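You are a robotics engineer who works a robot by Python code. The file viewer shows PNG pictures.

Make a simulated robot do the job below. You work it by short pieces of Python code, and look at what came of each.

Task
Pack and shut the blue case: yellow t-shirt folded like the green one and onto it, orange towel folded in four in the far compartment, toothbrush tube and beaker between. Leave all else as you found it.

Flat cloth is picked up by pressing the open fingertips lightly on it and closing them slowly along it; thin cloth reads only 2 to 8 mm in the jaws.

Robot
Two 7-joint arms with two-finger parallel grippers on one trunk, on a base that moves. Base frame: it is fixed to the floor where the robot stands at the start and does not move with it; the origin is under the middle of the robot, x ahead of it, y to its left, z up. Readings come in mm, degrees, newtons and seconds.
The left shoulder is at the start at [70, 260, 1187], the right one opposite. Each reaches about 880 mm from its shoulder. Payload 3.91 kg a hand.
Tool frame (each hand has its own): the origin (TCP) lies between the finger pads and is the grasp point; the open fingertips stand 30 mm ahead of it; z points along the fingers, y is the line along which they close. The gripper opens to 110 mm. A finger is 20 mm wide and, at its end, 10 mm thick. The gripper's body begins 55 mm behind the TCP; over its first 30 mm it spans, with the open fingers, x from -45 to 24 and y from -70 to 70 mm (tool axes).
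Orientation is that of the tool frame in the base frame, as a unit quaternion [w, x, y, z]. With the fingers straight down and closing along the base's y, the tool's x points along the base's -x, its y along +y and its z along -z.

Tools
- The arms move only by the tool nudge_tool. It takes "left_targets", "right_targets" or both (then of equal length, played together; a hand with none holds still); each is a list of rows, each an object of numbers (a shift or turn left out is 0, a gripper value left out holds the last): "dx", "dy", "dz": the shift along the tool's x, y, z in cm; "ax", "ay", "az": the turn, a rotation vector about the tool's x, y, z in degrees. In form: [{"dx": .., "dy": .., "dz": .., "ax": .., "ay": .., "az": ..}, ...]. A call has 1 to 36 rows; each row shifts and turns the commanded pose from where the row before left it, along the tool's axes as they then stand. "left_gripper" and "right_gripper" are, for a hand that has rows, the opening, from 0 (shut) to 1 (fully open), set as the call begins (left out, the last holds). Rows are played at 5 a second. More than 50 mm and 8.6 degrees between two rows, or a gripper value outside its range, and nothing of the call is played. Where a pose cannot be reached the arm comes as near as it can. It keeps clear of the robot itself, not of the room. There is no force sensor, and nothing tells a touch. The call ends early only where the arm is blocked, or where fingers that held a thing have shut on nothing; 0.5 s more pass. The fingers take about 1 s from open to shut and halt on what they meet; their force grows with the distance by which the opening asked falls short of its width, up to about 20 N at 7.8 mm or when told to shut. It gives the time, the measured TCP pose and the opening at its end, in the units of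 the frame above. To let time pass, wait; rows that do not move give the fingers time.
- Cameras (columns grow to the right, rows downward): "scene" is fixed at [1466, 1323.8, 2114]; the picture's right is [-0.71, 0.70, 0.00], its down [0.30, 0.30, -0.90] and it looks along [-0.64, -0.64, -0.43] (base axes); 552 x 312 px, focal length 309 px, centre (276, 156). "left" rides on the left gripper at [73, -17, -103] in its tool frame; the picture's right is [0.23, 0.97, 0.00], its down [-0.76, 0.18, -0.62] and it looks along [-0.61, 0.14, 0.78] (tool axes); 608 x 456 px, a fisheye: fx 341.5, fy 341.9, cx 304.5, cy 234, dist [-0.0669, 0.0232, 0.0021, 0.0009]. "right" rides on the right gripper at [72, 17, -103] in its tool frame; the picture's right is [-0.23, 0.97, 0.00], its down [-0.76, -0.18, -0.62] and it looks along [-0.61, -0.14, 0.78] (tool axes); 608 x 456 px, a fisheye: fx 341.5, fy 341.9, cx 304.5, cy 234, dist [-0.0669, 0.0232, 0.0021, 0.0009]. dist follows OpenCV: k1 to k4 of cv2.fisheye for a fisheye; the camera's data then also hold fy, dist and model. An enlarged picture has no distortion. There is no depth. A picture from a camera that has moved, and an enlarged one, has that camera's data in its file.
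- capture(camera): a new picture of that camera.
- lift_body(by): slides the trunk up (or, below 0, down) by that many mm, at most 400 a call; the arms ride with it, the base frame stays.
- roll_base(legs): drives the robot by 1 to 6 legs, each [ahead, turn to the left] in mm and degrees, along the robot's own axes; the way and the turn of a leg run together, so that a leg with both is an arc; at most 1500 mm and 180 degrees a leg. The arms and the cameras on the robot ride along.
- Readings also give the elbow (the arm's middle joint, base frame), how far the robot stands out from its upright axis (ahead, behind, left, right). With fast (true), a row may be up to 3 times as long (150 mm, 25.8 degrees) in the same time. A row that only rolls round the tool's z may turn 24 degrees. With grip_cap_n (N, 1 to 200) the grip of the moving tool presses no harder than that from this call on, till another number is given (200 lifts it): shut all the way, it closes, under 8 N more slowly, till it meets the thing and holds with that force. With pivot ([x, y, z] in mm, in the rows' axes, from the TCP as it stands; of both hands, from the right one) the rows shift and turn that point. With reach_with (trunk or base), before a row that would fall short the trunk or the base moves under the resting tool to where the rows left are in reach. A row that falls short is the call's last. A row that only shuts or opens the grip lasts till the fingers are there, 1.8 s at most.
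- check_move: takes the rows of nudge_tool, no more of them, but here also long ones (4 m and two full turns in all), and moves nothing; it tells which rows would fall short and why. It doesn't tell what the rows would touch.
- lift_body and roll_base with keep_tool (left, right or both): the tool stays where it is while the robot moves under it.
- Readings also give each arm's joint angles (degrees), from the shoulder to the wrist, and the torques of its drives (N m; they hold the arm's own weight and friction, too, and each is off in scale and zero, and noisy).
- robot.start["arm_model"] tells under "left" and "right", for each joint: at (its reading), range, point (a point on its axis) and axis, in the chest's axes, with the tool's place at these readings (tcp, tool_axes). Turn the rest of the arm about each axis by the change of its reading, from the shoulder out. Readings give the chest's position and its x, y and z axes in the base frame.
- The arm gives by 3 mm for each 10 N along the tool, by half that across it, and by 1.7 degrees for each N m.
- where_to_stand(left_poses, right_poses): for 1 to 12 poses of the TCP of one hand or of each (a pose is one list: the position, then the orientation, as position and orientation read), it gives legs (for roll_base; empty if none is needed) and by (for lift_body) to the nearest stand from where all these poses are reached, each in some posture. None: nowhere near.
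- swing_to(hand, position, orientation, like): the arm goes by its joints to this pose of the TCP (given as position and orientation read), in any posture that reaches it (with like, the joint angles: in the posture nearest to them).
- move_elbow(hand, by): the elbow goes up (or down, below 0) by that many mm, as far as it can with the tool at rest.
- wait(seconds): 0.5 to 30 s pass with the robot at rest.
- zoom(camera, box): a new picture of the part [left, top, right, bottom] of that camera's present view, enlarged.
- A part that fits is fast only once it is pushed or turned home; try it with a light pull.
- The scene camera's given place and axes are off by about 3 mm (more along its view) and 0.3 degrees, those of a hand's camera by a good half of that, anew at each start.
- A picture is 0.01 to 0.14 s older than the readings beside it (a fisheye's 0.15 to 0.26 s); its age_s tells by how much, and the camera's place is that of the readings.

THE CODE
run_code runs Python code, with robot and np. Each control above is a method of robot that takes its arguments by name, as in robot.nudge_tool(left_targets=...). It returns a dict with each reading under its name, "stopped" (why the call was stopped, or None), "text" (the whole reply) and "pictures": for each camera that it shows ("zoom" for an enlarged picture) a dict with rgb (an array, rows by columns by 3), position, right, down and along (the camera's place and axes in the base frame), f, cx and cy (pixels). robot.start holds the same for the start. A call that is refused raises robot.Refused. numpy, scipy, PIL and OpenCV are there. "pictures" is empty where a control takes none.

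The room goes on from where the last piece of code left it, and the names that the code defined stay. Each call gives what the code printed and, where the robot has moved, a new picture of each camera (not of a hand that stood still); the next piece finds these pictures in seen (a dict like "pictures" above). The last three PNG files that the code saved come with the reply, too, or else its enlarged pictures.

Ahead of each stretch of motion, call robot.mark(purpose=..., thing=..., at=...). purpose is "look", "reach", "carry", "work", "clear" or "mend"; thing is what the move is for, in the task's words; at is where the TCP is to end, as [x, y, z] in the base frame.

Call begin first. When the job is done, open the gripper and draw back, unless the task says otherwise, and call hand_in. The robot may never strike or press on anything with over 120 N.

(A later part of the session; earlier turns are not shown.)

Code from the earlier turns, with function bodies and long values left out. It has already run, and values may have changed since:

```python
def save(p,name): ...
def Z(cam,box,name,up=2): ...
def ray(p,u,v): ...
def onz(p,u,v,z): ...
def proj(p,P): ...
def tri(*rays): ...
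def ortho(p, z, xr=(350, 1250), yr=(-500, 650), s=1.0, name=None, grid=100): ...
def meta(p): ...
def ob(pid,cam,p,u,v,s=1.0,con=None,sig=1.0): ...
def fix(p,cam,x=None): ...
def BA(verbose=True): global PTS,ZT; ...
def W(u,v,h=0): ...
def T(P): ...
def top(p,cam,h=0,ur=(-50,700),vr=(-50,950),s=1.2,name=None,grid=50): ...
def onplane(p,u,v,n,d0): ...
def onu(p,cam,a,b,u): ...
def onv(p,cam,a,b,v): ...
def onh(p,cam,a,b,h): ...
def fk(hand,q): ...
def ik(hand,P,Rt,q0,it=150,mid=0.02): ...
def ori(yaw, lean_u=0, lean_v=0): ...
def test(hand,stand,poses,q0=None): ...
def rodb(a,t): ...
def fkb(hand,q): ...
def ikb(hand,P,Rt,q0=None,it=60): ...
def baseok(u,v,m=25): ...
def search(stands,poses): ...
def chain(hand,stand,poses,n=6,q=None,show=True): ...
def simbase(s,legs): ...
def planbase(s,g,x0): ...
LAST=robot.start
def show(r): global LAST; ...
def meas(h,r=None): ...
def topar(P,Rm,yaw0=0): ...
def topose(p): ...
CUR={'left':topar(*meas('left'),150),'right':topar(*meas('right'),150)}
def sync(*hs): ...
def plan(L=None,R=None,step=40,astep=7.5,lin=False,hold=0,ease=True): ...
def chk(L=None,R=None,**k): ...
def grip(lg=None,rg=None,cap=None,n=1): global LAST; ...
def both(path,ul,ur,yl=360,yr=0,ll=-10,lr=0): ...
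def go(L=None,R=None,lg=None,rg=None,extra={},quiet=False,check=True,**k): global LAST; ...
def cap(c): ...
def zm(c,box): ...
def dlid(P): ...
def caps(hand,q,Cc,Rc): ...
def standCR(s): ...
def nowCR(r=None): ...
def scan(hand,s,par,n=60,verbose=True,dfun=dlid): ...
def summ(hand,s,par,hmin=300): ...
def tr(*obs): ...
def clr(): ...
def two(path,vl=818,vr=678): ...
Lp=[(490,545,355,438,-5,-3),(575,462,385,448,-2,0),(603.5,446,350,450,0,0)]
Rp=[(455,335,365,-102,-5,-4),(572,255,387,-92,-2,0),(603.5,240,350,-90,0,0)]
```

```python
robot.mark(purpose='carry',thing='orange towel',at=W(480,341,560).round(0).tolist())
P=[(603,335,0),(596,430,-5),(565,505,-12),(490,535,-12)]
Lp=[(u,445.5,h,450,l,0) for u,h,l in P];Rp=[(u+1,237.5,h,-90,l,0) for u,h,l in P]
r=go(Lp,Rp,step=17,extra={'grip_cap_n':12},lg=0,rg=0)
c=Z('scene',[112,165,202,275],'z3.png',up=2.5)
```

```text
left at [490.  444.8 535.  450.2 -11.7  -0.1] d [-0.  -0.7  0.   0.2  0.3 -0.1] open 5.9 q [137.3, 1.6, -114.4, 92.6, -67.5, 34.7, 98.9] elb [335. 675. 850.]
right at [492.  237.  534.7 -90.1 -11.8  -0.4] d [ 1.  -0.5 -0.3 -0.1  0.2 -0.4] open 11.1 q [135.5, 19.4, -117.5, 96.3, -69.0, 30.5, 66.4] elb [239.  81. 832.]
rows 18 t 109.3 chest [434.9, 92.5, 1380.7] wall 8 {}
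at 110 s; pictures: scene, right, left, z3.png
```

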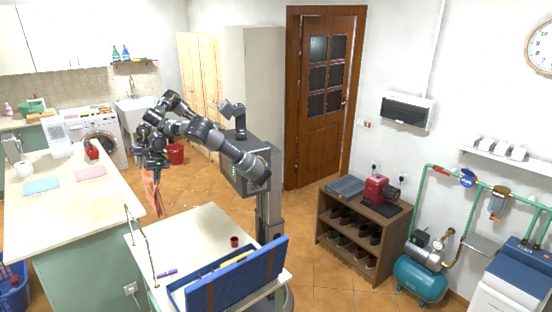

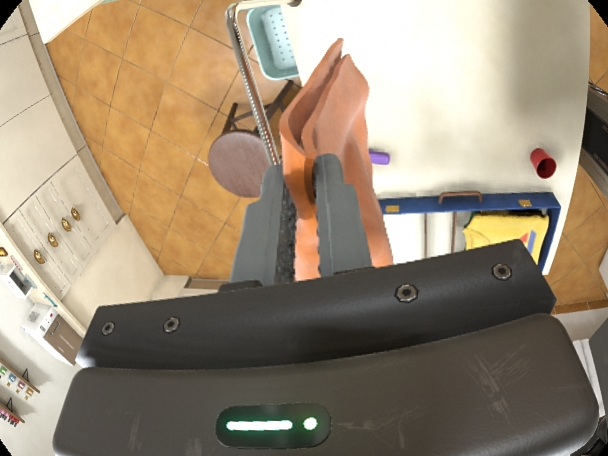

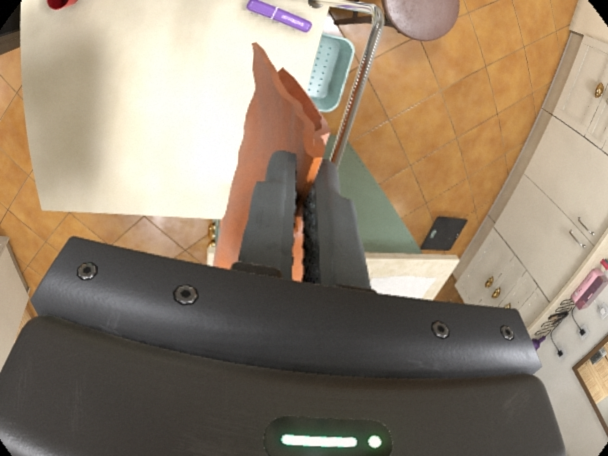

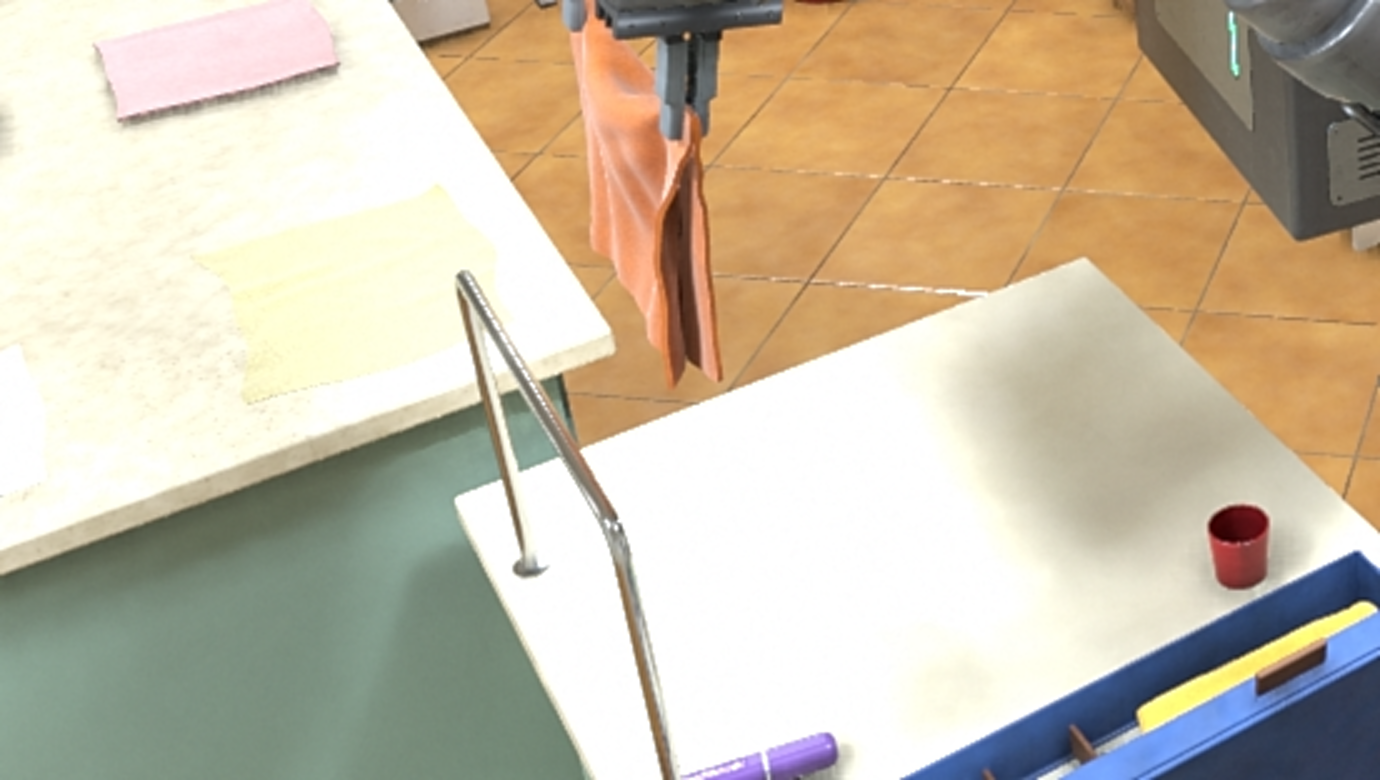

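```python
def tw(s,h,l,th=30,Cc=(322,355),w=104):
    e2=np.array([np.cos(np.radians(th)),np.sin(np.radians(th))]);e1=np.array([-e2[1],e2[0]]);c=np.array(Cc)+s*e2
    return (*(c+w*e1),h,450+th,-l*e2[0],-l*e2[1]),(*(c-w*e1),h,-90+th,-l*e2[0],-l*e2[1])
PP=[tw(160,400,12,10),tw(160,250,12,27),tw(150,198,12),tw(120,184,12),tw(70,158,12),tw(-15,82,15),tw(-66,32,19),tw(-92,13,22)]
Lp=[p[0] for p in PP];Rp=[p[1] for p in PP]
c=chk(Lp,Rp,step=22)
st=(-38,489,-9.1,1381)
chain('left',st,[(*p[:3],p[3:]) for p in Lp]+[(390,394,0,(390,0,0))],q=LAST['left_joint angles'])
chain('right',st,[(*p[:3],p[3:]) for p in Rp]+[(255,316,0,(-150,0,0))],q=LAST['right_joint angles']);
```

```text
rows 32 left hand would fall short: row 28, 29, 30, 31, 32 (row 28: the arm would meet the robot's body; short by 18.0 mm and 1.0 degrees; another posture of the arm reaches the last pose; with reach_with the robot looks for a place from which the rows are in reach)
l (np.float64(461.5098300045925), np.float64(485.2037147399785), 400, (460, np.float64(-11.817693036146496), np.float64(-2.083778132003164))) [ 124.    6. -114.  111.  -66.   14.  121.] err 0 elbow [393. 695. 780.] w [416. 477. 615.]
l (np.float64(417.346031897226), np.float64(520.3031584739177), 250, (477, np.float64(-10.692078290260415), np.float64(-5.447885996874561))) [ 104.    4. -119.  118.  -69.   -6.  147.] err 0 elbow [439. 678. 660.] w [377. 499. 465.]
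l (np.float64(399.9038105676658), np.float64(520.0666419935816), 198, (480, np.float64(-10.392304845413264), np.float64(-5.999999999999999))) [  96.    2. -120.  116.  -71.  -13.  151.] err 0 elbow [444. 665. 607.] w [360. 497. 413.]
l (np.float64(373.92304845413264), np.float64(505.06664199358164), 184, (480, np.float64(-10.392304845413264), np.float64(-5.999999999999999))) [  94.   -2. -120.  117.  -72.  -14.  156.] err 0 elbow [439. 637. 592.] w [334. 482. 399.]
l (np.float64(330.6217782649107), np.float64(480.06664199358164), 158, (480, np.float64(-10.392304845413264), np.float64(-5.999999999999999))) [  89.   -9. -121.  116.  -74.  -17.  164.] err 0 elbow [423. 592. 560.] w [291. 457. 373.]
l (np.float64(257.0096189432334), np.float64(437.56664199358164), 82, (480, np.float64(-12.99038105676658), np.float64(-7.499999999999999))) [  73.  -22. -125.  103.  -82.  -25.  170.] err 0 elbow [364. 523. 463.] w [208. 409. 294.]
l (np.float64(212.84232335022705), np.float64(412.06664199358164), 32, (480, np.float64(-16.454482671904337), np.float64(-9.499999999999998))) [  60.  -23. -129.   89.  -84.  -30.  170.] err 66 elbow [325. 522. 394.] w [182. 402. 222.]
l (np.float64(190.32566285183162), np.float64(399.06664199358164), 13, (480, np.float64(-19.052558883257653), np.float64(-10.999999999999998))) [  53.  -23. -132.   81.  -84.  -33.  171.] err 119 elbow [301. 527. 361.] w [168. 408. 180.]
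l (390, 394, 0, (390, 0, 0)) [  59.   -7. -102.   61.  -68.  -23.   16.] err 0 elbow [372. 611. 384.] w [390. 394. 220.]
r (np.float64(497.62865095931403), np.float64(280.3637021134392), 400, (-80, np.float64(-11.817693036146496), np.float64(-2.083778132003164))) [ 118.   18. -113.  102.  -65.   12.   65.] err 0 elbow [303.  80. 744.] w [453. 272. 615.]
r (np.float64(511.7760558430517), np.float64(334.9738014427372), 250, (-63, np.float64(-10.692078290260415), np.float64(-5.447885996874561))) [  96.   12. -109.   92.  -64.   -3.   44.] err 0 elbow [352. 109. 609.] w [471. 314. 465.]
r (np.float64(503.9038105676658), np.float64(339.93335800641836), 198, (-60, np.float64(-10.392304845413264), np.float64(-5.999999999999999))) [  88.   13. -107.   90.  -63.   -9.   37.] err 0 elbow [352. 109. 559.] w [464. 317. 413.]
r (np.float64(477.92304845413264), np.float64(324.93335800641836), 184, (-60, np.float64(-10.392304845413264), np.float64(-5.999999999999999))) [  86.   16. -107.   96.  -63.  -13.   39.] err 0 elbow [344.  87. 548.] w [438. 302. 399.]
r (np.float64(434.6217782649107), np.float64(299.93335800641836), 158, (-60, np.float64(-10.392304845413264), np.float64(-5.999999999999999))) [  82.   22. -107.  104.  -63.  -20.   40.] err 0 elbow [326.  54. 523.] w [395. 277. 373.]
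r (np.float64(361.0096189432334), np.float64(257.43335800641836), 82, (-60, np.float64(-12.99038105676658), np.float64(-7.499999999999999))) [ 63.  34. -99. 112. -60. -37.  28.] err 0 elbow [248. -11. 426.] w [312. 229. 294.]
r (np.float64(316.84232335022705), np.float64(231.93335800641836), 32, (-60, np.float64(-16.454482671904337), np.float64(-9.499999999999998))) [ 39.  44. -81. 112. -49. -47.   2.] err 0 elbow [140. -45. 355.] w [255. 196. 240.]
r (np.float64(294.3256628518316), np.float64(218.93335800641836), 13, (-60, np.float64(-19.052558883257653), np.float64(-10.999999999999998))) [ 26.  48. -72. 112. -37. -47. -15.] err 0 elbow [ 77. -55. 335.] w [223. 178. 217.]
r (255, 316, 0, (-150, 0, 0)) [  56.   18. -108.  104.  -69.  -38.  135.] err 0 elbow [273.  87. 366.] w [255. 316. 220.]
at 112 s; pictures: scene
```

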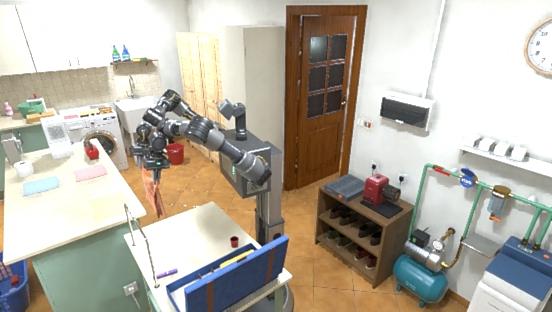

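```python
def lay(th,Cc,l=16):
    PP=[tw(140,400,11,th*0.4,Cc),tw(142,250,9,th*0.9,Cc),tw(134,198,8,th,Cc),tw(106,185,8,th,Cc),tw(60,158,8,th,Cc),tw(-20,82,10,th,Cc),tw(-68,32,l-2,th,Cc),tw(-92,13,l,th,Cc)]
    return [p[0] for p in PP],[p[1] for p in PP]
for th,Cc,l in[(20,(345,390),16),(20,(350,400),20),(25,(345,400),16)]:
    Lp,Rp=lay(th,Cc,l);print(th,Cc,l,np.round(Lp[-1]),np.round(Rp[2]));c=chk(Lp,Rp,step=22)
    e2=np.array([np.cos(np.radians(th)),np.sin(np.radians(th))])
    chain('left',st,[(*np.round(Lp[-1][:3]).tolist(),tuple(np.round(Lp[-1][3:]).tolist()))],q=LAST['left_joint angles'])
    chain('right',st,[(*(np.array(Cc)-78*e2).round(0).tolist(),0,(-180+th,0,0))],q=[56,18,-108,104,-69,-38,135])
```

```text
20 (345, 390) 16 [223. 456.  13. 470. -15.  -5.] [506. 338. 198. -70.  -8.  -3.]
rows 31 every row is in reach
l (223.0, 456.0, 13.0, (470.0, -15.0, -5.0)) [  59.  -19. -129.   97.  -84.  -40.  159.] err 0 elbow [334. 545. 383.] w [166. 437. 225.]
r (272.0, 363.0, 0, (-160, 0, 0)) [  56.   10. -107.   98.  -71.  -37.  147.] err 0 elbow [286. 134. 360.] w [272. 363. 220.]
20 (350, 400) 20 [228. 466.  13. 470. -19.  -7.] [511. 348. 198. -70.  -8.  -3.]
rows 32 left hand would fall short: row 31, 32 (row 31: the arm would meet the robot's body; short by 8.0 mm and 1.0 degrees; another posture of the arm reaches the last pose; with reach_with the robot looks for a place from which the rows are in reach)
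l (228.0, 466.0, 13.0, (470.0, -19.0, -7.0)) [  60.  -23. -135.   97.  -84.  -38.  166.] err 5 elbow [325. 524. 392.] w [159. 442. 218.]
r (277.0, 373.0, 0, (-160, 0, 0)) [  56.    9. -106.   96.  -72.  -36.  147.] err 0 elbow [289. 144. 360.] w [277. 373. 220.]
25 (345, 400) 16 [218. 455.  13. 475. -15.  -7.] [510. 362. 198. -65.  -7.  -3.]
rows 32 left hand would fall short: row 32 (row 32: the arm would meet the robot's body; short by 8.0 mm and 1.0 degrees; another posture of the arm reaches the last pose; with reach_with the robot looks for a place from which the rows are in reach)
l (218.0, 455.0, 13.0, (475.0, -15.0, -7.0)) [  59.  -21. -130.   96.  -84.  -37.  165.] err 0 elbow [327. 532. 386.] w [161. 428. 224.]
r (274.0, 367.0, 0, (-155, 0, 0)) [  56.   10. -107.   97.  -71.  -36.  143.] err 0 elbow [290. 139. 363.] w [274. 367. 220.]
at 112 s; pictures: scene
```

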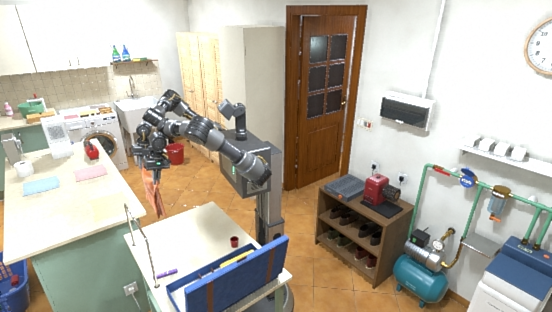

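```python
robot.mark(purpose='carry',thing='orange towel',at=W(255,357,42).round(0).tolist())
Lp,Rp=lay(20,(347,390),15)
r=go(Lp[:3],Rp[:3],step=26,quiet=True)
r=go(Lp[3:],Rp[3:],step=15)
c=Z('scene',[145,200,245,280],'z3.png',up=2)
top(c,'scene',6,ur=(150,560),vr=(180,600),s=2,name='o3.png',grid=20);
```

```text
left at [224.1 455.   14.3 470.  -13.7  -5. ] d [-0.9 -1.3  1.3 -0.   0.4  0.2] open 5.7 q [62.7, -21.5, -133.0, 98.6, -77.5, -35.5, 160.3] elb [341. 530. 404.]
right at [296.6 261.9  12.7 -69.9 -14.   -5.3] d [ 0.4  1.1 -0.3  0.1  0.1 -0.2] open 11.1 q [63.9, 29.7, -123.0, 112.1, -37.6, -47.3, 36.8] elb [260.  11. 414.]
rows 21 t 121.1 chest [435.1, 93.3, 1380.3] wall 8 {}
at 121 s; pictures: scene, right, left, z3.png, o3.png
```

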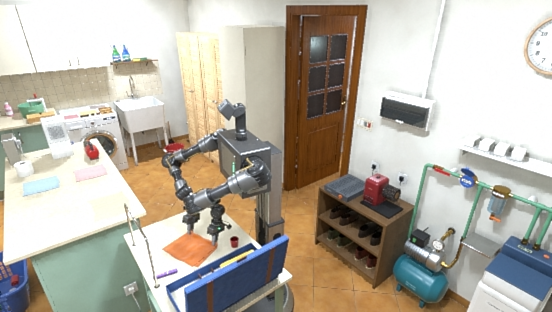

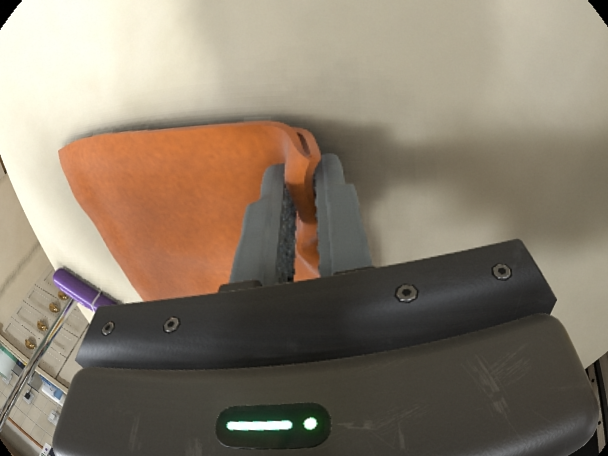

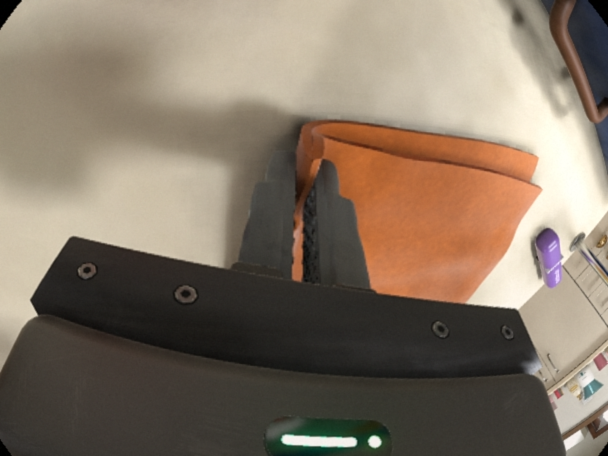

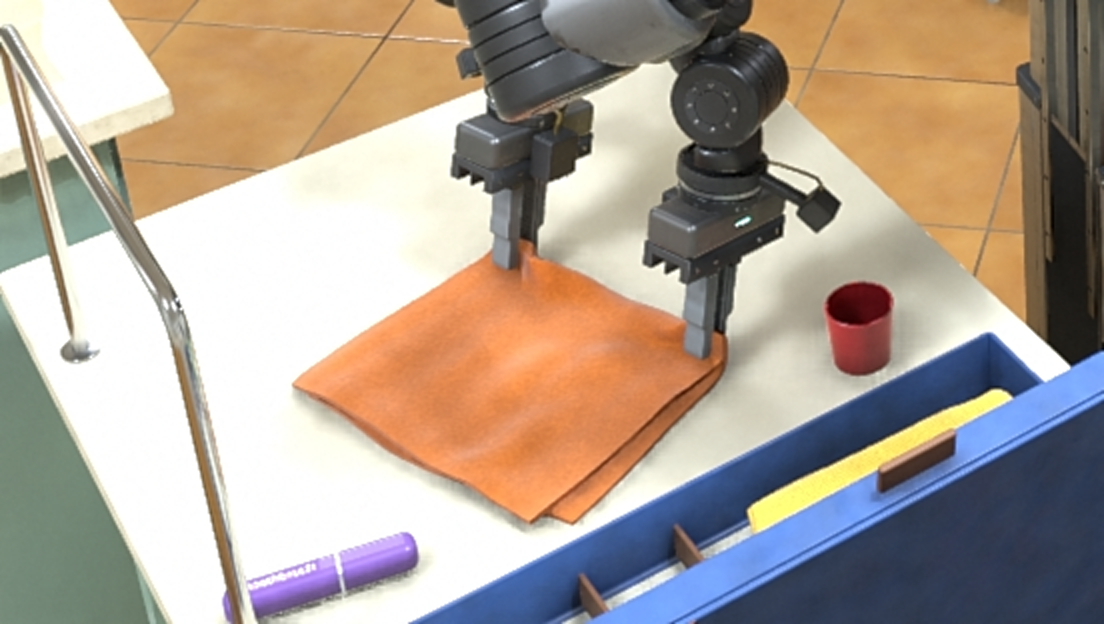

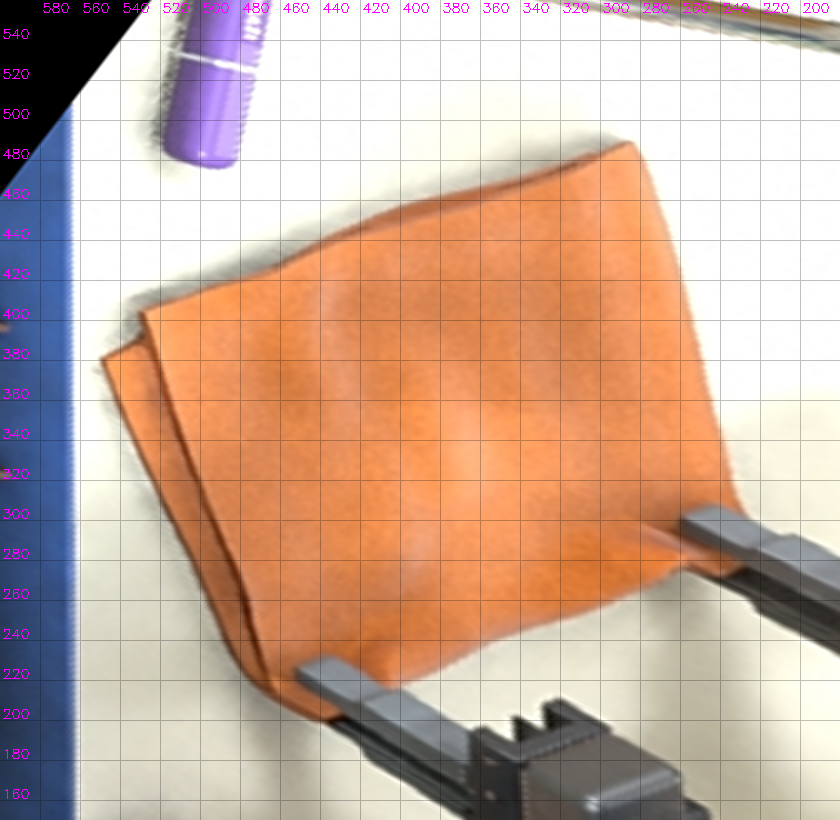

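```python
robot.mark(purpose='clear',thing='orange towel',at=W(255,357,60).round(0).tolist())
sync()
L0=CUR['left'].copy();R0=CUR['right'].copy()
r=go([L0+[0,0,6,0,1,0]],[R0+[0,0,6,0,1,0]],lg=56,rg=56,step=1.6,quiet=True)
robot.mark(purpose='reach',thing='orange towel',at=W(347,385,100).round(0).tolist())
Lp=[(228,460,52,468,-10,-4),(330,470,90,425,-5,-2),(420,412,70,380,0,0)]
Rp=[(293,259,52,-72,-10,-4),(275,275,90,-115,-5,-2),(268,356,70,-160,0,0)]
r=go(Lp,Rp,step=32)
c=zm('scene',[145,200,245,280])
top(c,'scene',6,ur=(150,560),vr=(180,600),s=2,name='o3.png',grid=20)
top(cap('left'),'left',6,ur=(150,560),vr=(180,600),s=2,name='o1.png',grid=20)
top(cap('right'),'right',6,ur=(150,560),vr=(180,600),s=2,name='o2.png',grid=20);
```

```text
left at [420.1 412.2  70.6 380.4  -0.2  -0.2] d [ 0.1  0.2  0.6  0.4 -0.2 -0.2] open 55.9 q [80.2, -7.3, -124.2, 78.2, -56.1, -3.4, 27.1] elb [423. 604. 500.]
right at [ 267.4  356.3   69.4 -160.1    0.    -0.1] d [-0.6  0.3 -0.6 -0.1  0.  -0.1] open 55.6 q [68.6, 8.5, -113.7, 112.5, -72.9, -29.7, 164.7] elb [330. 138. 430.]
rows 14 t 125.8 chest [434.6, 92.9, 1381.0] wall 2 {}
at 126 s; pictures: scene, right, left, o3.png, o1.png, o2.png
```

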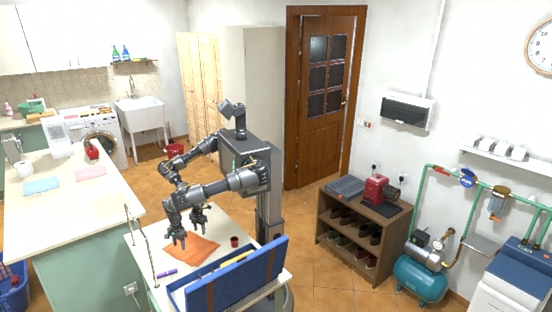

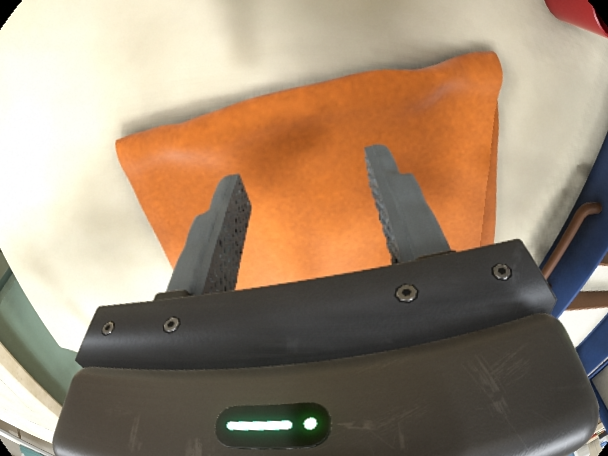

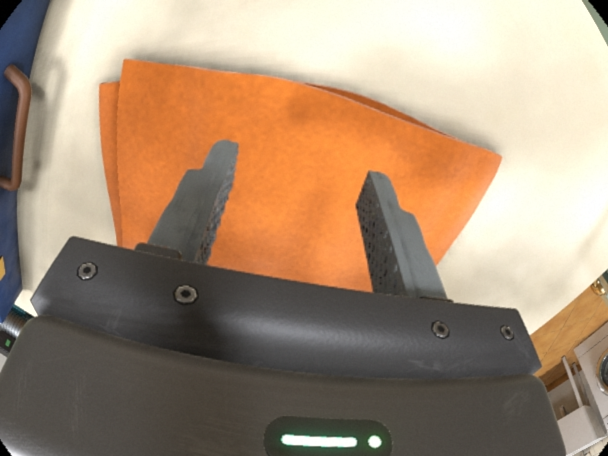

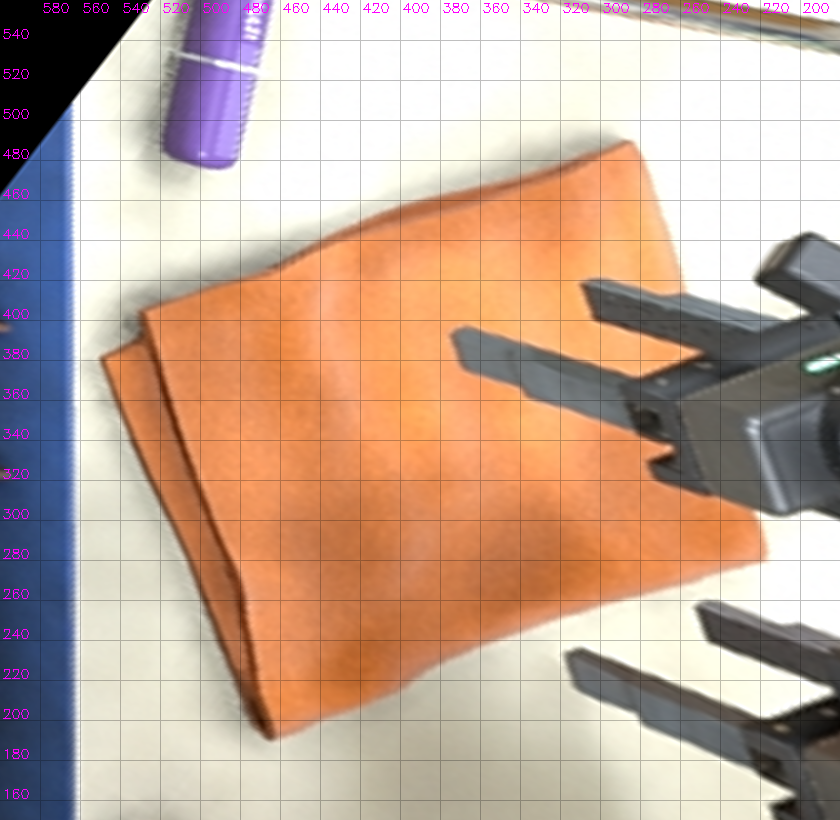

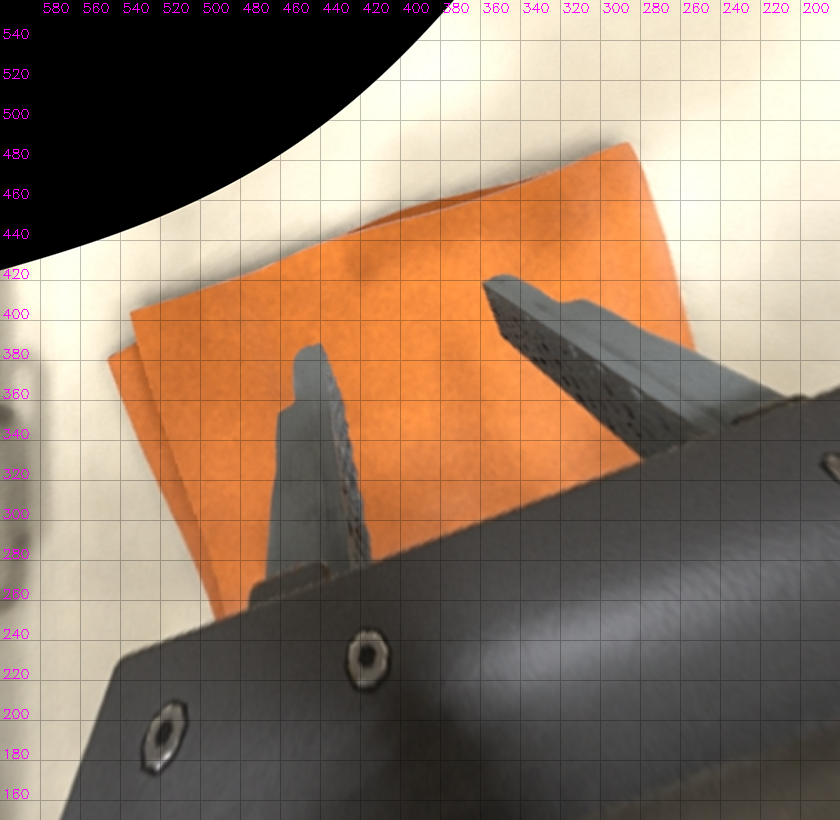

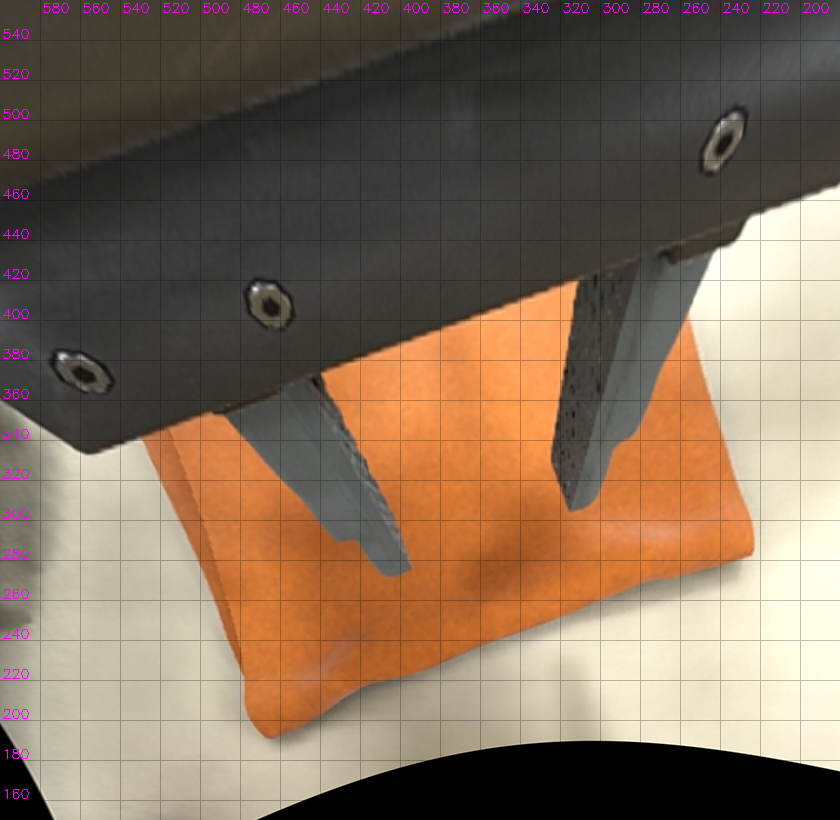

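```python
PL=(411,400.8);PR=(263.6,352.2)
r=go([(*PL,22,378,0,0),(*PL,3.5,378,0,0)],[(*PR,22,-162,0,0),(*PR,3.5,-162,0,0)],step=14)
```

```text
left at [411.3 401.4   6.  378.4  -0.2  -0.2] d [ 0.3  0.6  2.5  0.4 -0.2 -0.2] open 55.9 q [69.2, -9.6, -121.9, 64.4, -56.5, -7.4, 15.5] elb [396. 593. 434.]
right at [ 263.4  352.2    6.  -161.8   -0.1   -0. ] d [-0.2 -0.   2.5  0.2 -0.1 -0. ] open 55.6 q [61.4, 9.8, -116.0, 102.3, -65.3, -34.0, 154.1] elb [307. 133. 388.]
rows 6 t 127.4 chest [433.8, 93.4, 1381.2] wall 2 {}
at 127 s; pictures: scene, right, left
```

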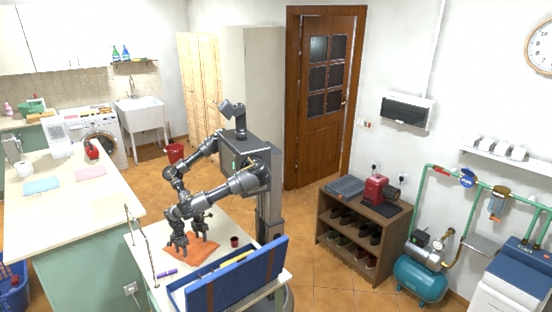

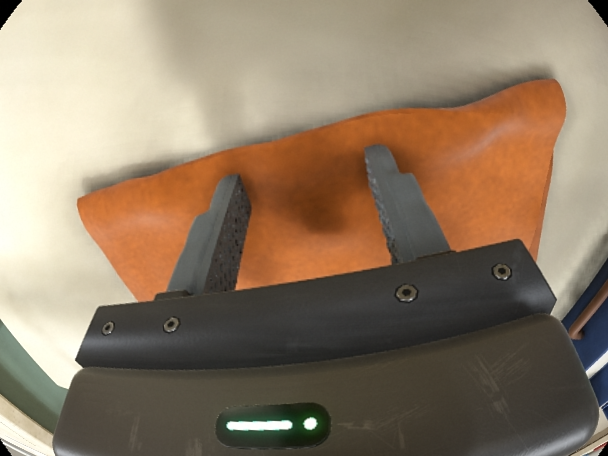

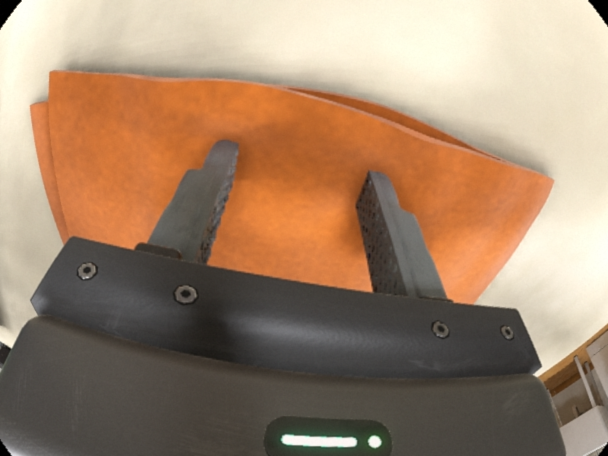

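```python
robot.mark(purpose='work',thing='orange towel',at=W(337,376,34).round(0).tolist())
r=grip(0,0,cap=7.5)
a=Z('left',[200,50,420,240],'z1.png',up=1.3);b=Z('right',[200,70,420,260],'z2.png',up=1.3);c=Z('scene',[150,215,235,275],'z3.png',up=2)
```

```text
left d [-0.   0.2  2.5  0.3 -0.4  0.1] open 13.8
right d [-0.1 -0.5  2.5  0.1 -0.  -0. ] open 18.9
t 132.6 None []
at 133 s; pictures: scene, right, left, z1.png, z2.png, z3.png
```

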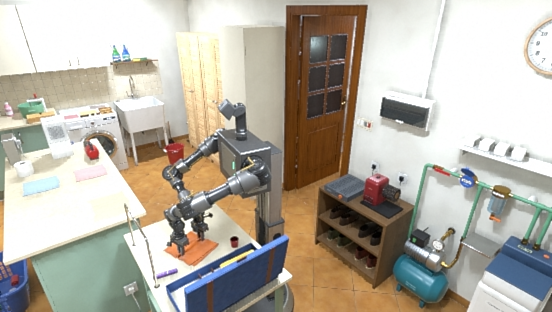

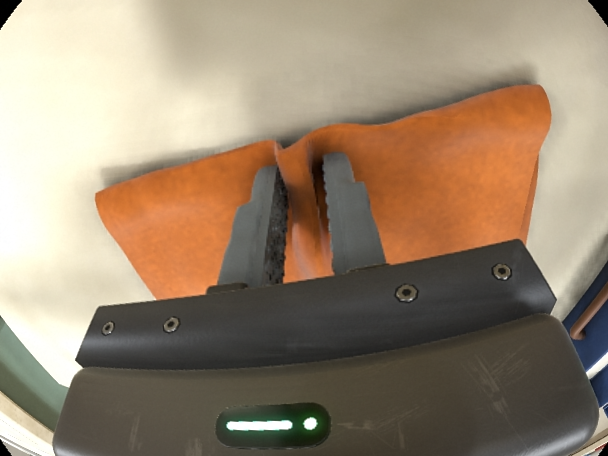

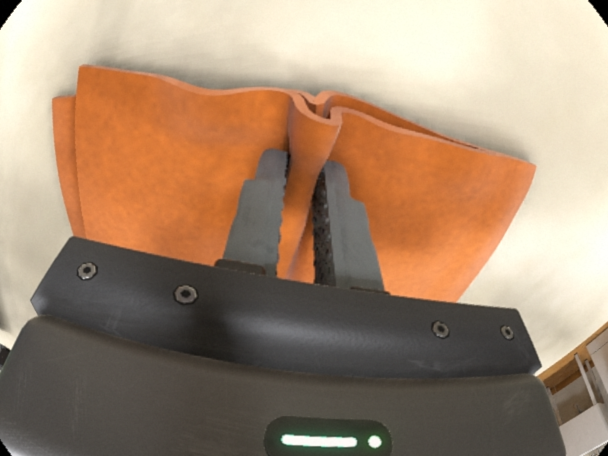

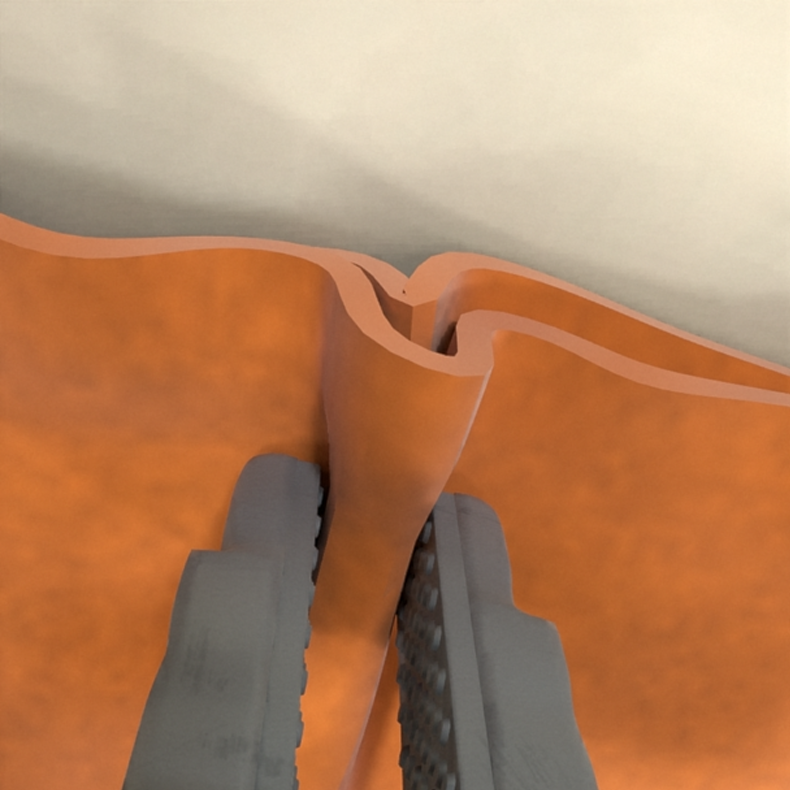

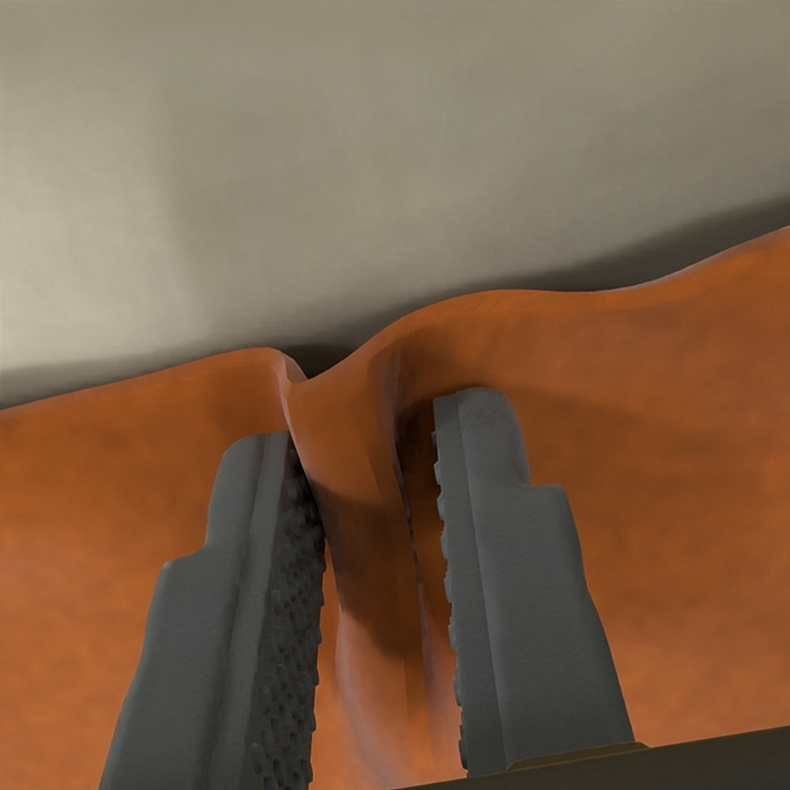

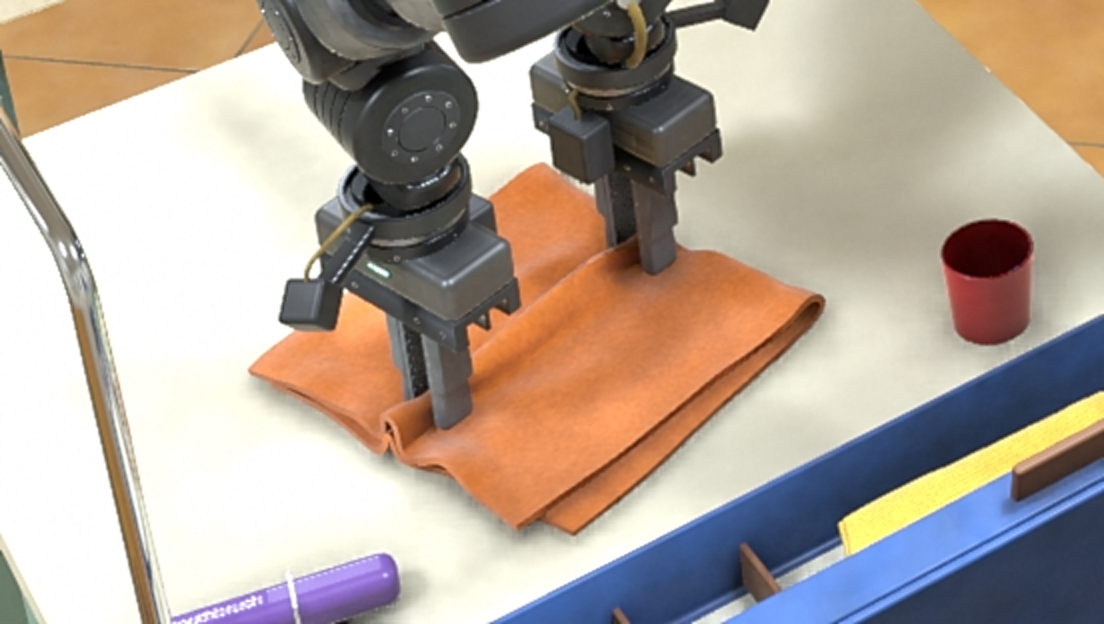

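```python
def drail(P):
    d1=np.hypot(np.hypot(P[...,0]-603.5,P[...,1]-np.clip(P[...,1],138,536)),P[...,2]-308)
    d2=np.hypot(np.hypot(P[...,0]-603.5,P[...,1]-536),P[...,2]-np.clip(P[...,2],0,308))
    return np.minimum(d1,d2)-7
_dl=dlid
def dall(P): return np.minimum(_dl(P),drail(P))
def summ(hand,s,par,hmin=250):
    res=scan(hand,s,par,n=80,verbose=False,dfun=dall)
    if res is None: return
    res=res[(res[:,2]>hmin)&(res[:,7]<-60)]
    if len(res)==0: print('   ',hand[0],par,'no elbow-up');return
    b=res[np.argmax(res[:,4])]
    print('   ',hand[0],par,'clear %.0f..%.0f'%(res[:,3].min(),res[:,3].max()),'best mg %.0f clear %.0f'%(b[4],b[3]),'elb',b[:3].round(0),b[5:].round(0))
for s in[(-39,489,12,1381),(-39,489,12,1300),(-39,489,16,1300),(-39,489,12,1240)]:
    print(s)
    for par in[(372,816,190,450,0,-18),(527,816,24,450,0,-23)]: summ('left',s,par)
    for par in[(372,661,190,-90,0,-18),(527,661,24,-90,0,-23)]: summ('right',s,par)
```

```text
(-39, 489, 12, 1381)
    l (372, 816, 190, 450, 0, -18) clear 56..56 best mg 12 clear 56 elb [324. 905. 612.] [  98.   15. -128.  109.  -72.   -7.   80.]
    l (527, 816, 24, 450, 0, -23) clear 39..39 best mg -6 clear 39 elb [303. 783. 391.] [ 57.  -3. -61.  19. -58. -59. -12.]
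    r (372, 661, 190, -90, 0, -18) clear 172..172 best mg 24 clear 172 elb [444. 353. 525.] [  83.    1. -103.   98.  -60.  -15.  106.]
    r (527, 661, 24, -90, 0, -23) clear 8..27 best mg 15 clear 27 elb [397. 386. 417.] [  66.   -6. -112.   40.  -39.    9.   63.]
(-39, 489, 12, 1300)
    l (372, 816, 190, 450, 0, -18) clear 56..56 best mg 12 clear 56 elb [308. 905. 608.] [ 110.   15. -127.  116.  -72.    2.   83.]
    l (527, 816, 24, 450, 0, -23) clear 39..39 best mg 11 clear 39 elb [343. 789. 411.] [  79.   -3. -125.   44.  -73.   -2.   42.]
    r (372, 661, 190, -90, 0, -18) clear 172..172 best mg 23 clear 172 elb [447. 354. 526.] [  95.    0. -102.  104.  -61.   -6.  115.]
    r (527, 661, 24, -90, 0, -23) clear -4..24 best mg 24 clear 11 elb [423. 345. 359.] [ 68.   1. -91.  55. -55.  -6.  60.]
(-39, 489, 16, 1300)
    l (372, 816, 190, 450, 0, -18) clear 56..56 best mg 13 clear 56 elb [292. 900. 607.] [ 109.   10. -126.  111.  -71.    4.   79.]
    l (527, 816, 24, 450, 0, -23) clear 39..39 best mg 5 clear 39 elb [321. 757. 396.] [  76.  -12. -128.   30.  -73.    3.   33.]
    r (372, 661, 190, -90, 0, -18) clear 165..172 best mg 27 clear 172 elb [462. 365. 542.] [  98.    4. -106.  109.  -57.   -7.  119.]
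    r (527, 661, 24, -90, 0, -23) clear -7..19 best mg 31 clear 10 elb [446. 336. 363.] [ 69.   8. -94.  63. -53.  -7.  66.]
(-39, 489, 12, 1240)
    l (372, 816, 190, 450, 0, -18) clear 56..56 best mg 13 clear 56 elb [286. 904. 601.] [ 119.   16. -126.  119.  -71.   10.   82.]
    l (527, 816, 24, 450, 0, -23) clear 39..39 best mg 9 clear 39 elb [350. 808. 407.] [  88.   -1. -126.   57.  -75.    2.   48.]
    r (372, 661, 190, -90, 0, -18) clear 172..172 best mg 24 clear 172 elb [440. 350. 523.] [ 104.    1. -101.  107.  -60.    1.  119.]
    r (527, 661, 24, -90, 0, -23) clear -3..24 best mg 27 clear 14 elb [442. 332. 345.] [ 76.   4. -94.  65. -57.  -3.  70.]
at 133 s; pictures: none, as the robot has not moved
```

```python
s=(-39,489,12,1300)
summ('left',s,(535,816,24,450,-10,-22));summ('right',s,(535,661,24,-90,-14,-23))
robot.mark(purpose='carry',thing='orange towel',at=W(372,738,200).round(0).tolist())
def tw2(cu,cv,h,th,ll=(0,0),lr=(0,0),w=77.6):
    e=np.array([np.cos(np.radians(th)),np.sin(np.radians(th))]);c=np.array([cu,cv])
    return (*(c+w*e),h,360+th,*ll),(*(c-w*e),h,-180+th,*lr)
r=grip(0,0,cap=18,n=2)
PP=[tw2(337.3,376.5,30,18.2),tw2(338,380,115,20),tw2(350,420,215,42),tw2(372,480,270,69,(0,-4),(0,-5))]
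Lp=[p[0] for p in PP];Rp=[p[1] for p in PP]
r=go(Lp,Rp,step=18,astep=5)
c=Z('scene',[150,200,250,280],'z3.png',up=2)
```

```text
l (535, 816, 24, 450, -10, -22) clear 8..34 best mg 16 clear 34 elb [337. 838. 419.] [  80.    4. -120.   60.  -68.  -16.   49.]
    r (535, 661, 24, -90, -14, -23) clear 42..60 best mg 28 clear 45 elb [413. 315. 322.] [ 62.   5. -83.  68. -51. -30.  56.]
left d [-0.   0.2  2.4  0.2 -0.1 -0.1] open 11.9
right d [ 0.  -0.4  2.6  0.2 -0.4  0.1] open 14.3
t 133.3 None []
left at [398.2 552.  270.3 429.1  -0.3  -4.5] d [-1.6 -0.4  0.3  0.1 -0.3 -0.5] open 11.6 q [105.5, 13.4, -115.2, 121.1, -68.1, 3.8, 93.0] elb [446. 736. 668.]
right at [ 343.8  407.3  270.2 -111.     0.    -5.1] d [-0.4 -0.3  0.2 -0.   0.  -0.1] open 8.9 q [100.6, 4.7, -106.7, 118.7, -66.3, 0.6, 124.6] elb [362. 160. 640.]
rows 20 t 138.1 chest [434.5, 92.7, 1380.4] wall 9 {}
at 139 s; pictures: scene, right, left, z3.png
```

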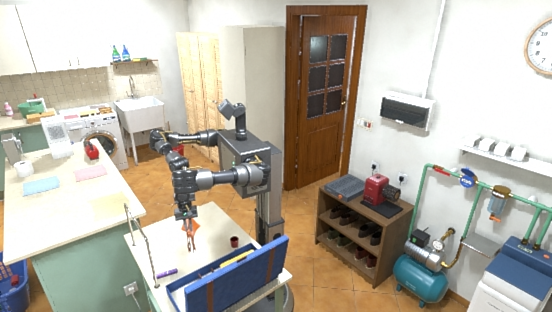

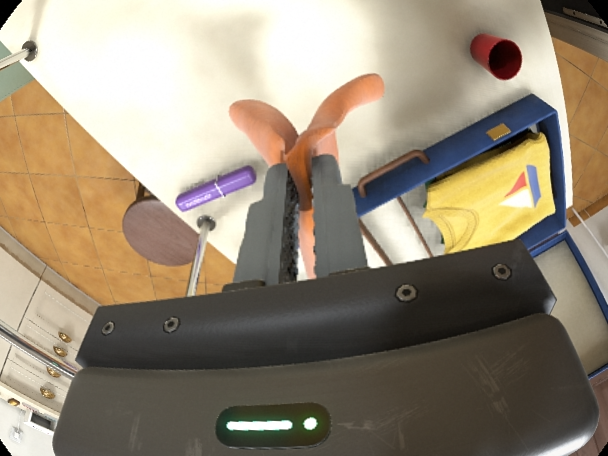

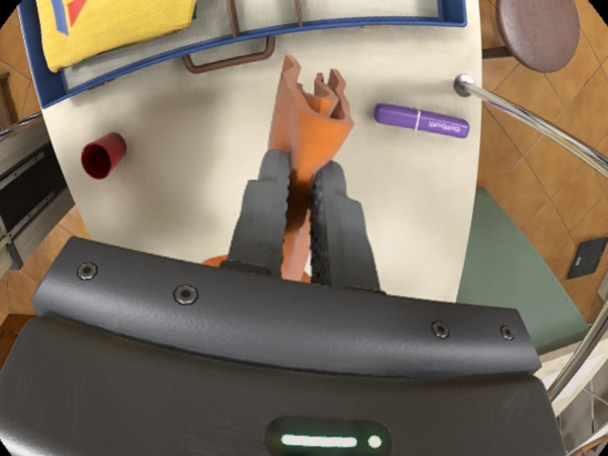

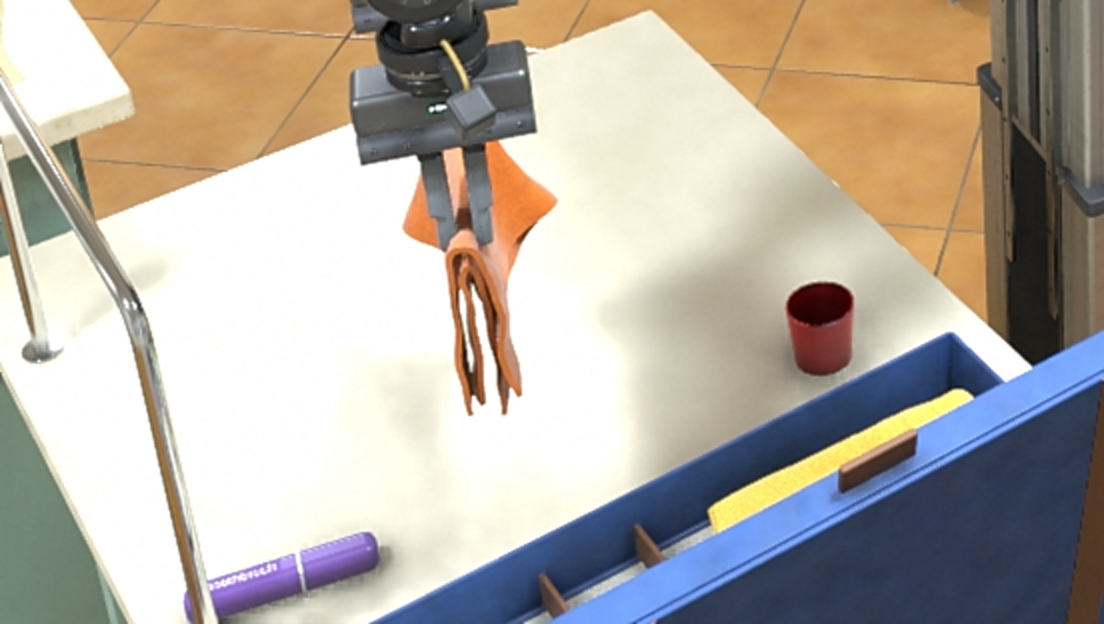

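```python
r=robot.roll_base(legs=[[0,21]]);show(r)
r=robot.lift_body(by=-72);show(r);sync();print(CUR)
def cs(u,h,lu,lvl,lvr,vc=739,lur=None): return (u,vc+77.6,h,450,lu,lvl),(u,vc-77.6,h,-90,lu if lur is None else lur,lvr)
PP=[cs(372,197,8,-12,-13,vc=700),cs(376,182,18,-17,-18),cs(378,132,24,-19,-20),cs(420,112,21,-20,-21),cs(460,84,12,-21,-22),cs(500,50,0,-22,-23,lur=-2),cs(534,25,-10,-22,-23,lur=-13)]
Lp=[p[0] for p in PP];Rp=[p[1] for p in PP]
c=chk(Lp,Rp,step=16,astep=5)
```

```text
left tip [345.1 708.3 270.1] x [-0.02  1.    0.07] z [-0.02  0.07 -1.  ] open 10.0 q [105.4, 13.7, -115.1, 121.4, -68.1, 3.5, 93.4] elbow [322. 897. 666.]
right tip [347.2 553.4 269.5] x [ 0.   -1.   -0.08] z [-0.03  0.08 -1.  ] open 8.4 q [100.4, 4.6, -106.8, 118.7, -66.3, 0.4, 124.8] elbow [455. 329. 640.]
t 141.4 stopped None base [-34. 490.] 12.1 chest [434.7, 94.5, 1380.4]
left tip [345.1 707.2 198.5] x [-0.01  1.    0.07] z [-0.02  0.07 -1.  ] open 10.0 q [105.2, 13.8, -115.0, 121.3, -68.3, 3.3, 93.4] elbow [322. 897. 594.]
right tip [347.4 552.2 197.9] x [ 0.   -1.   -0.08] z [-0.03  0.08 -1.  ] open 8.4 q [100.3, 4.6, -106.8, 118.7, -66.3, 0.3, 124.8] elbow [455. 329. 568.]
t 143.2 stopped None base [-34. 490.] 12.1 chest [434.7, 93.4, 1309.5]
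{'left': array([345.1 , 707.21, 198.48, 450.89,   1.09,  -3.98]), 'right': array([347.38, 552.22, 197.91, -89.68,   1.68,  -4.68])}
rows 23 every row is in reach
at 144 s; pictures: scene, right, left
```

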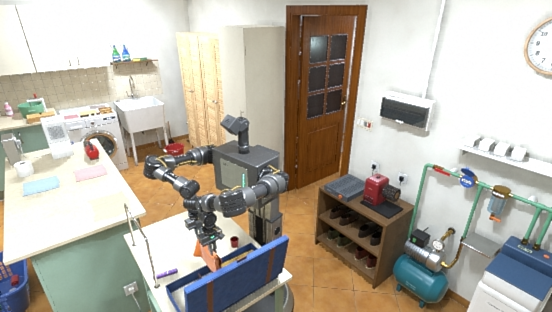

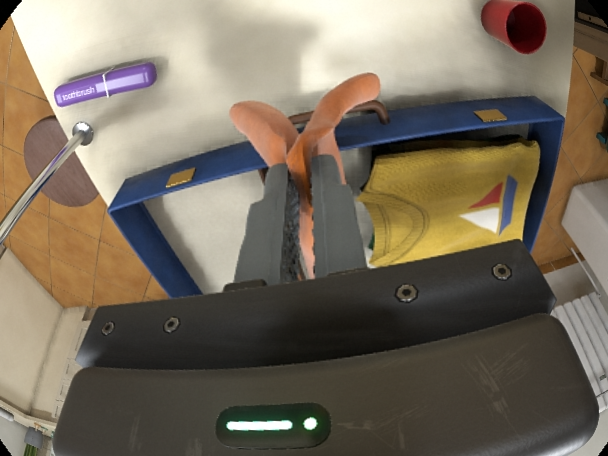

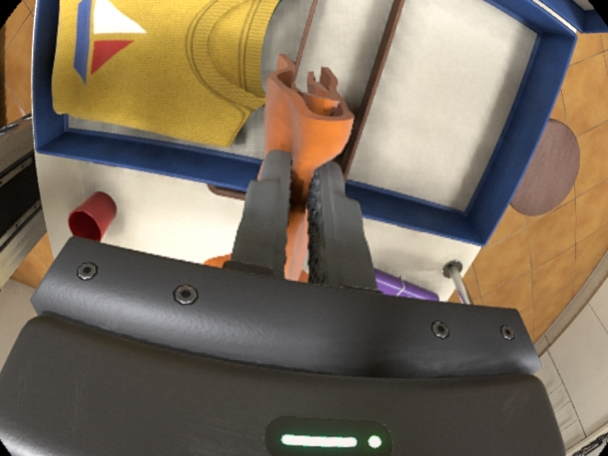

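```python
def clr():
    Cc,Rc=nowCR()
    for h in('left','right'):
        c=caps(h,LAST[h+'_joint angles'],Cc,Rc);d=dlid(c[:,:3])-c[:,3];e=drail(c[:,:3])-c[:,3];print(h,'lid %.0f'%d.min(),'part',d.argmin()//8,'rail %.0f'%e.min(),'part',e.argmin()//8)
PP=[cs(368,197,8,-12,-13,vc=705),cs(376,182,18,-17,-18,vc=741),cs(377,160,22,-18,-19,vc=742)]
r=go([p[0] for p in PP],[p[1] for p in PP],step=16,astep=5);clr()
c=Z('scene',[165,225,265,300],'z3.png',up=2)
```

```text
left at [377.3 819.1 160.1 450.1  21.9 -17.8] d [ 0.3 -0.5  0.1  0.1 -0.1  0.2] open 8.4 q [102.2, 6.7, -133.2, 90.2, -74.6, 25.3, 62.5] elb [341. 860. 566.]
right at [377.2 665.4 159.2 -90.   22.1 -18.9] d [ 0.2  1.  -0.8  0.   0.1  0.1] open 8.1 q [87.4, 2.9, -104.2, 86.4, -53.8, 18.0, 98.7] elb [456. 340. 482.]
rows 10 t 147.7 chest [435.2, 93.3, 1308.1] wall 6 {}
left lid 45 part 5 rail 200 part 3
right lid 229 part 6 rail 105 part 3
at 148 s; pictures: scene, right, left, z3.png
```

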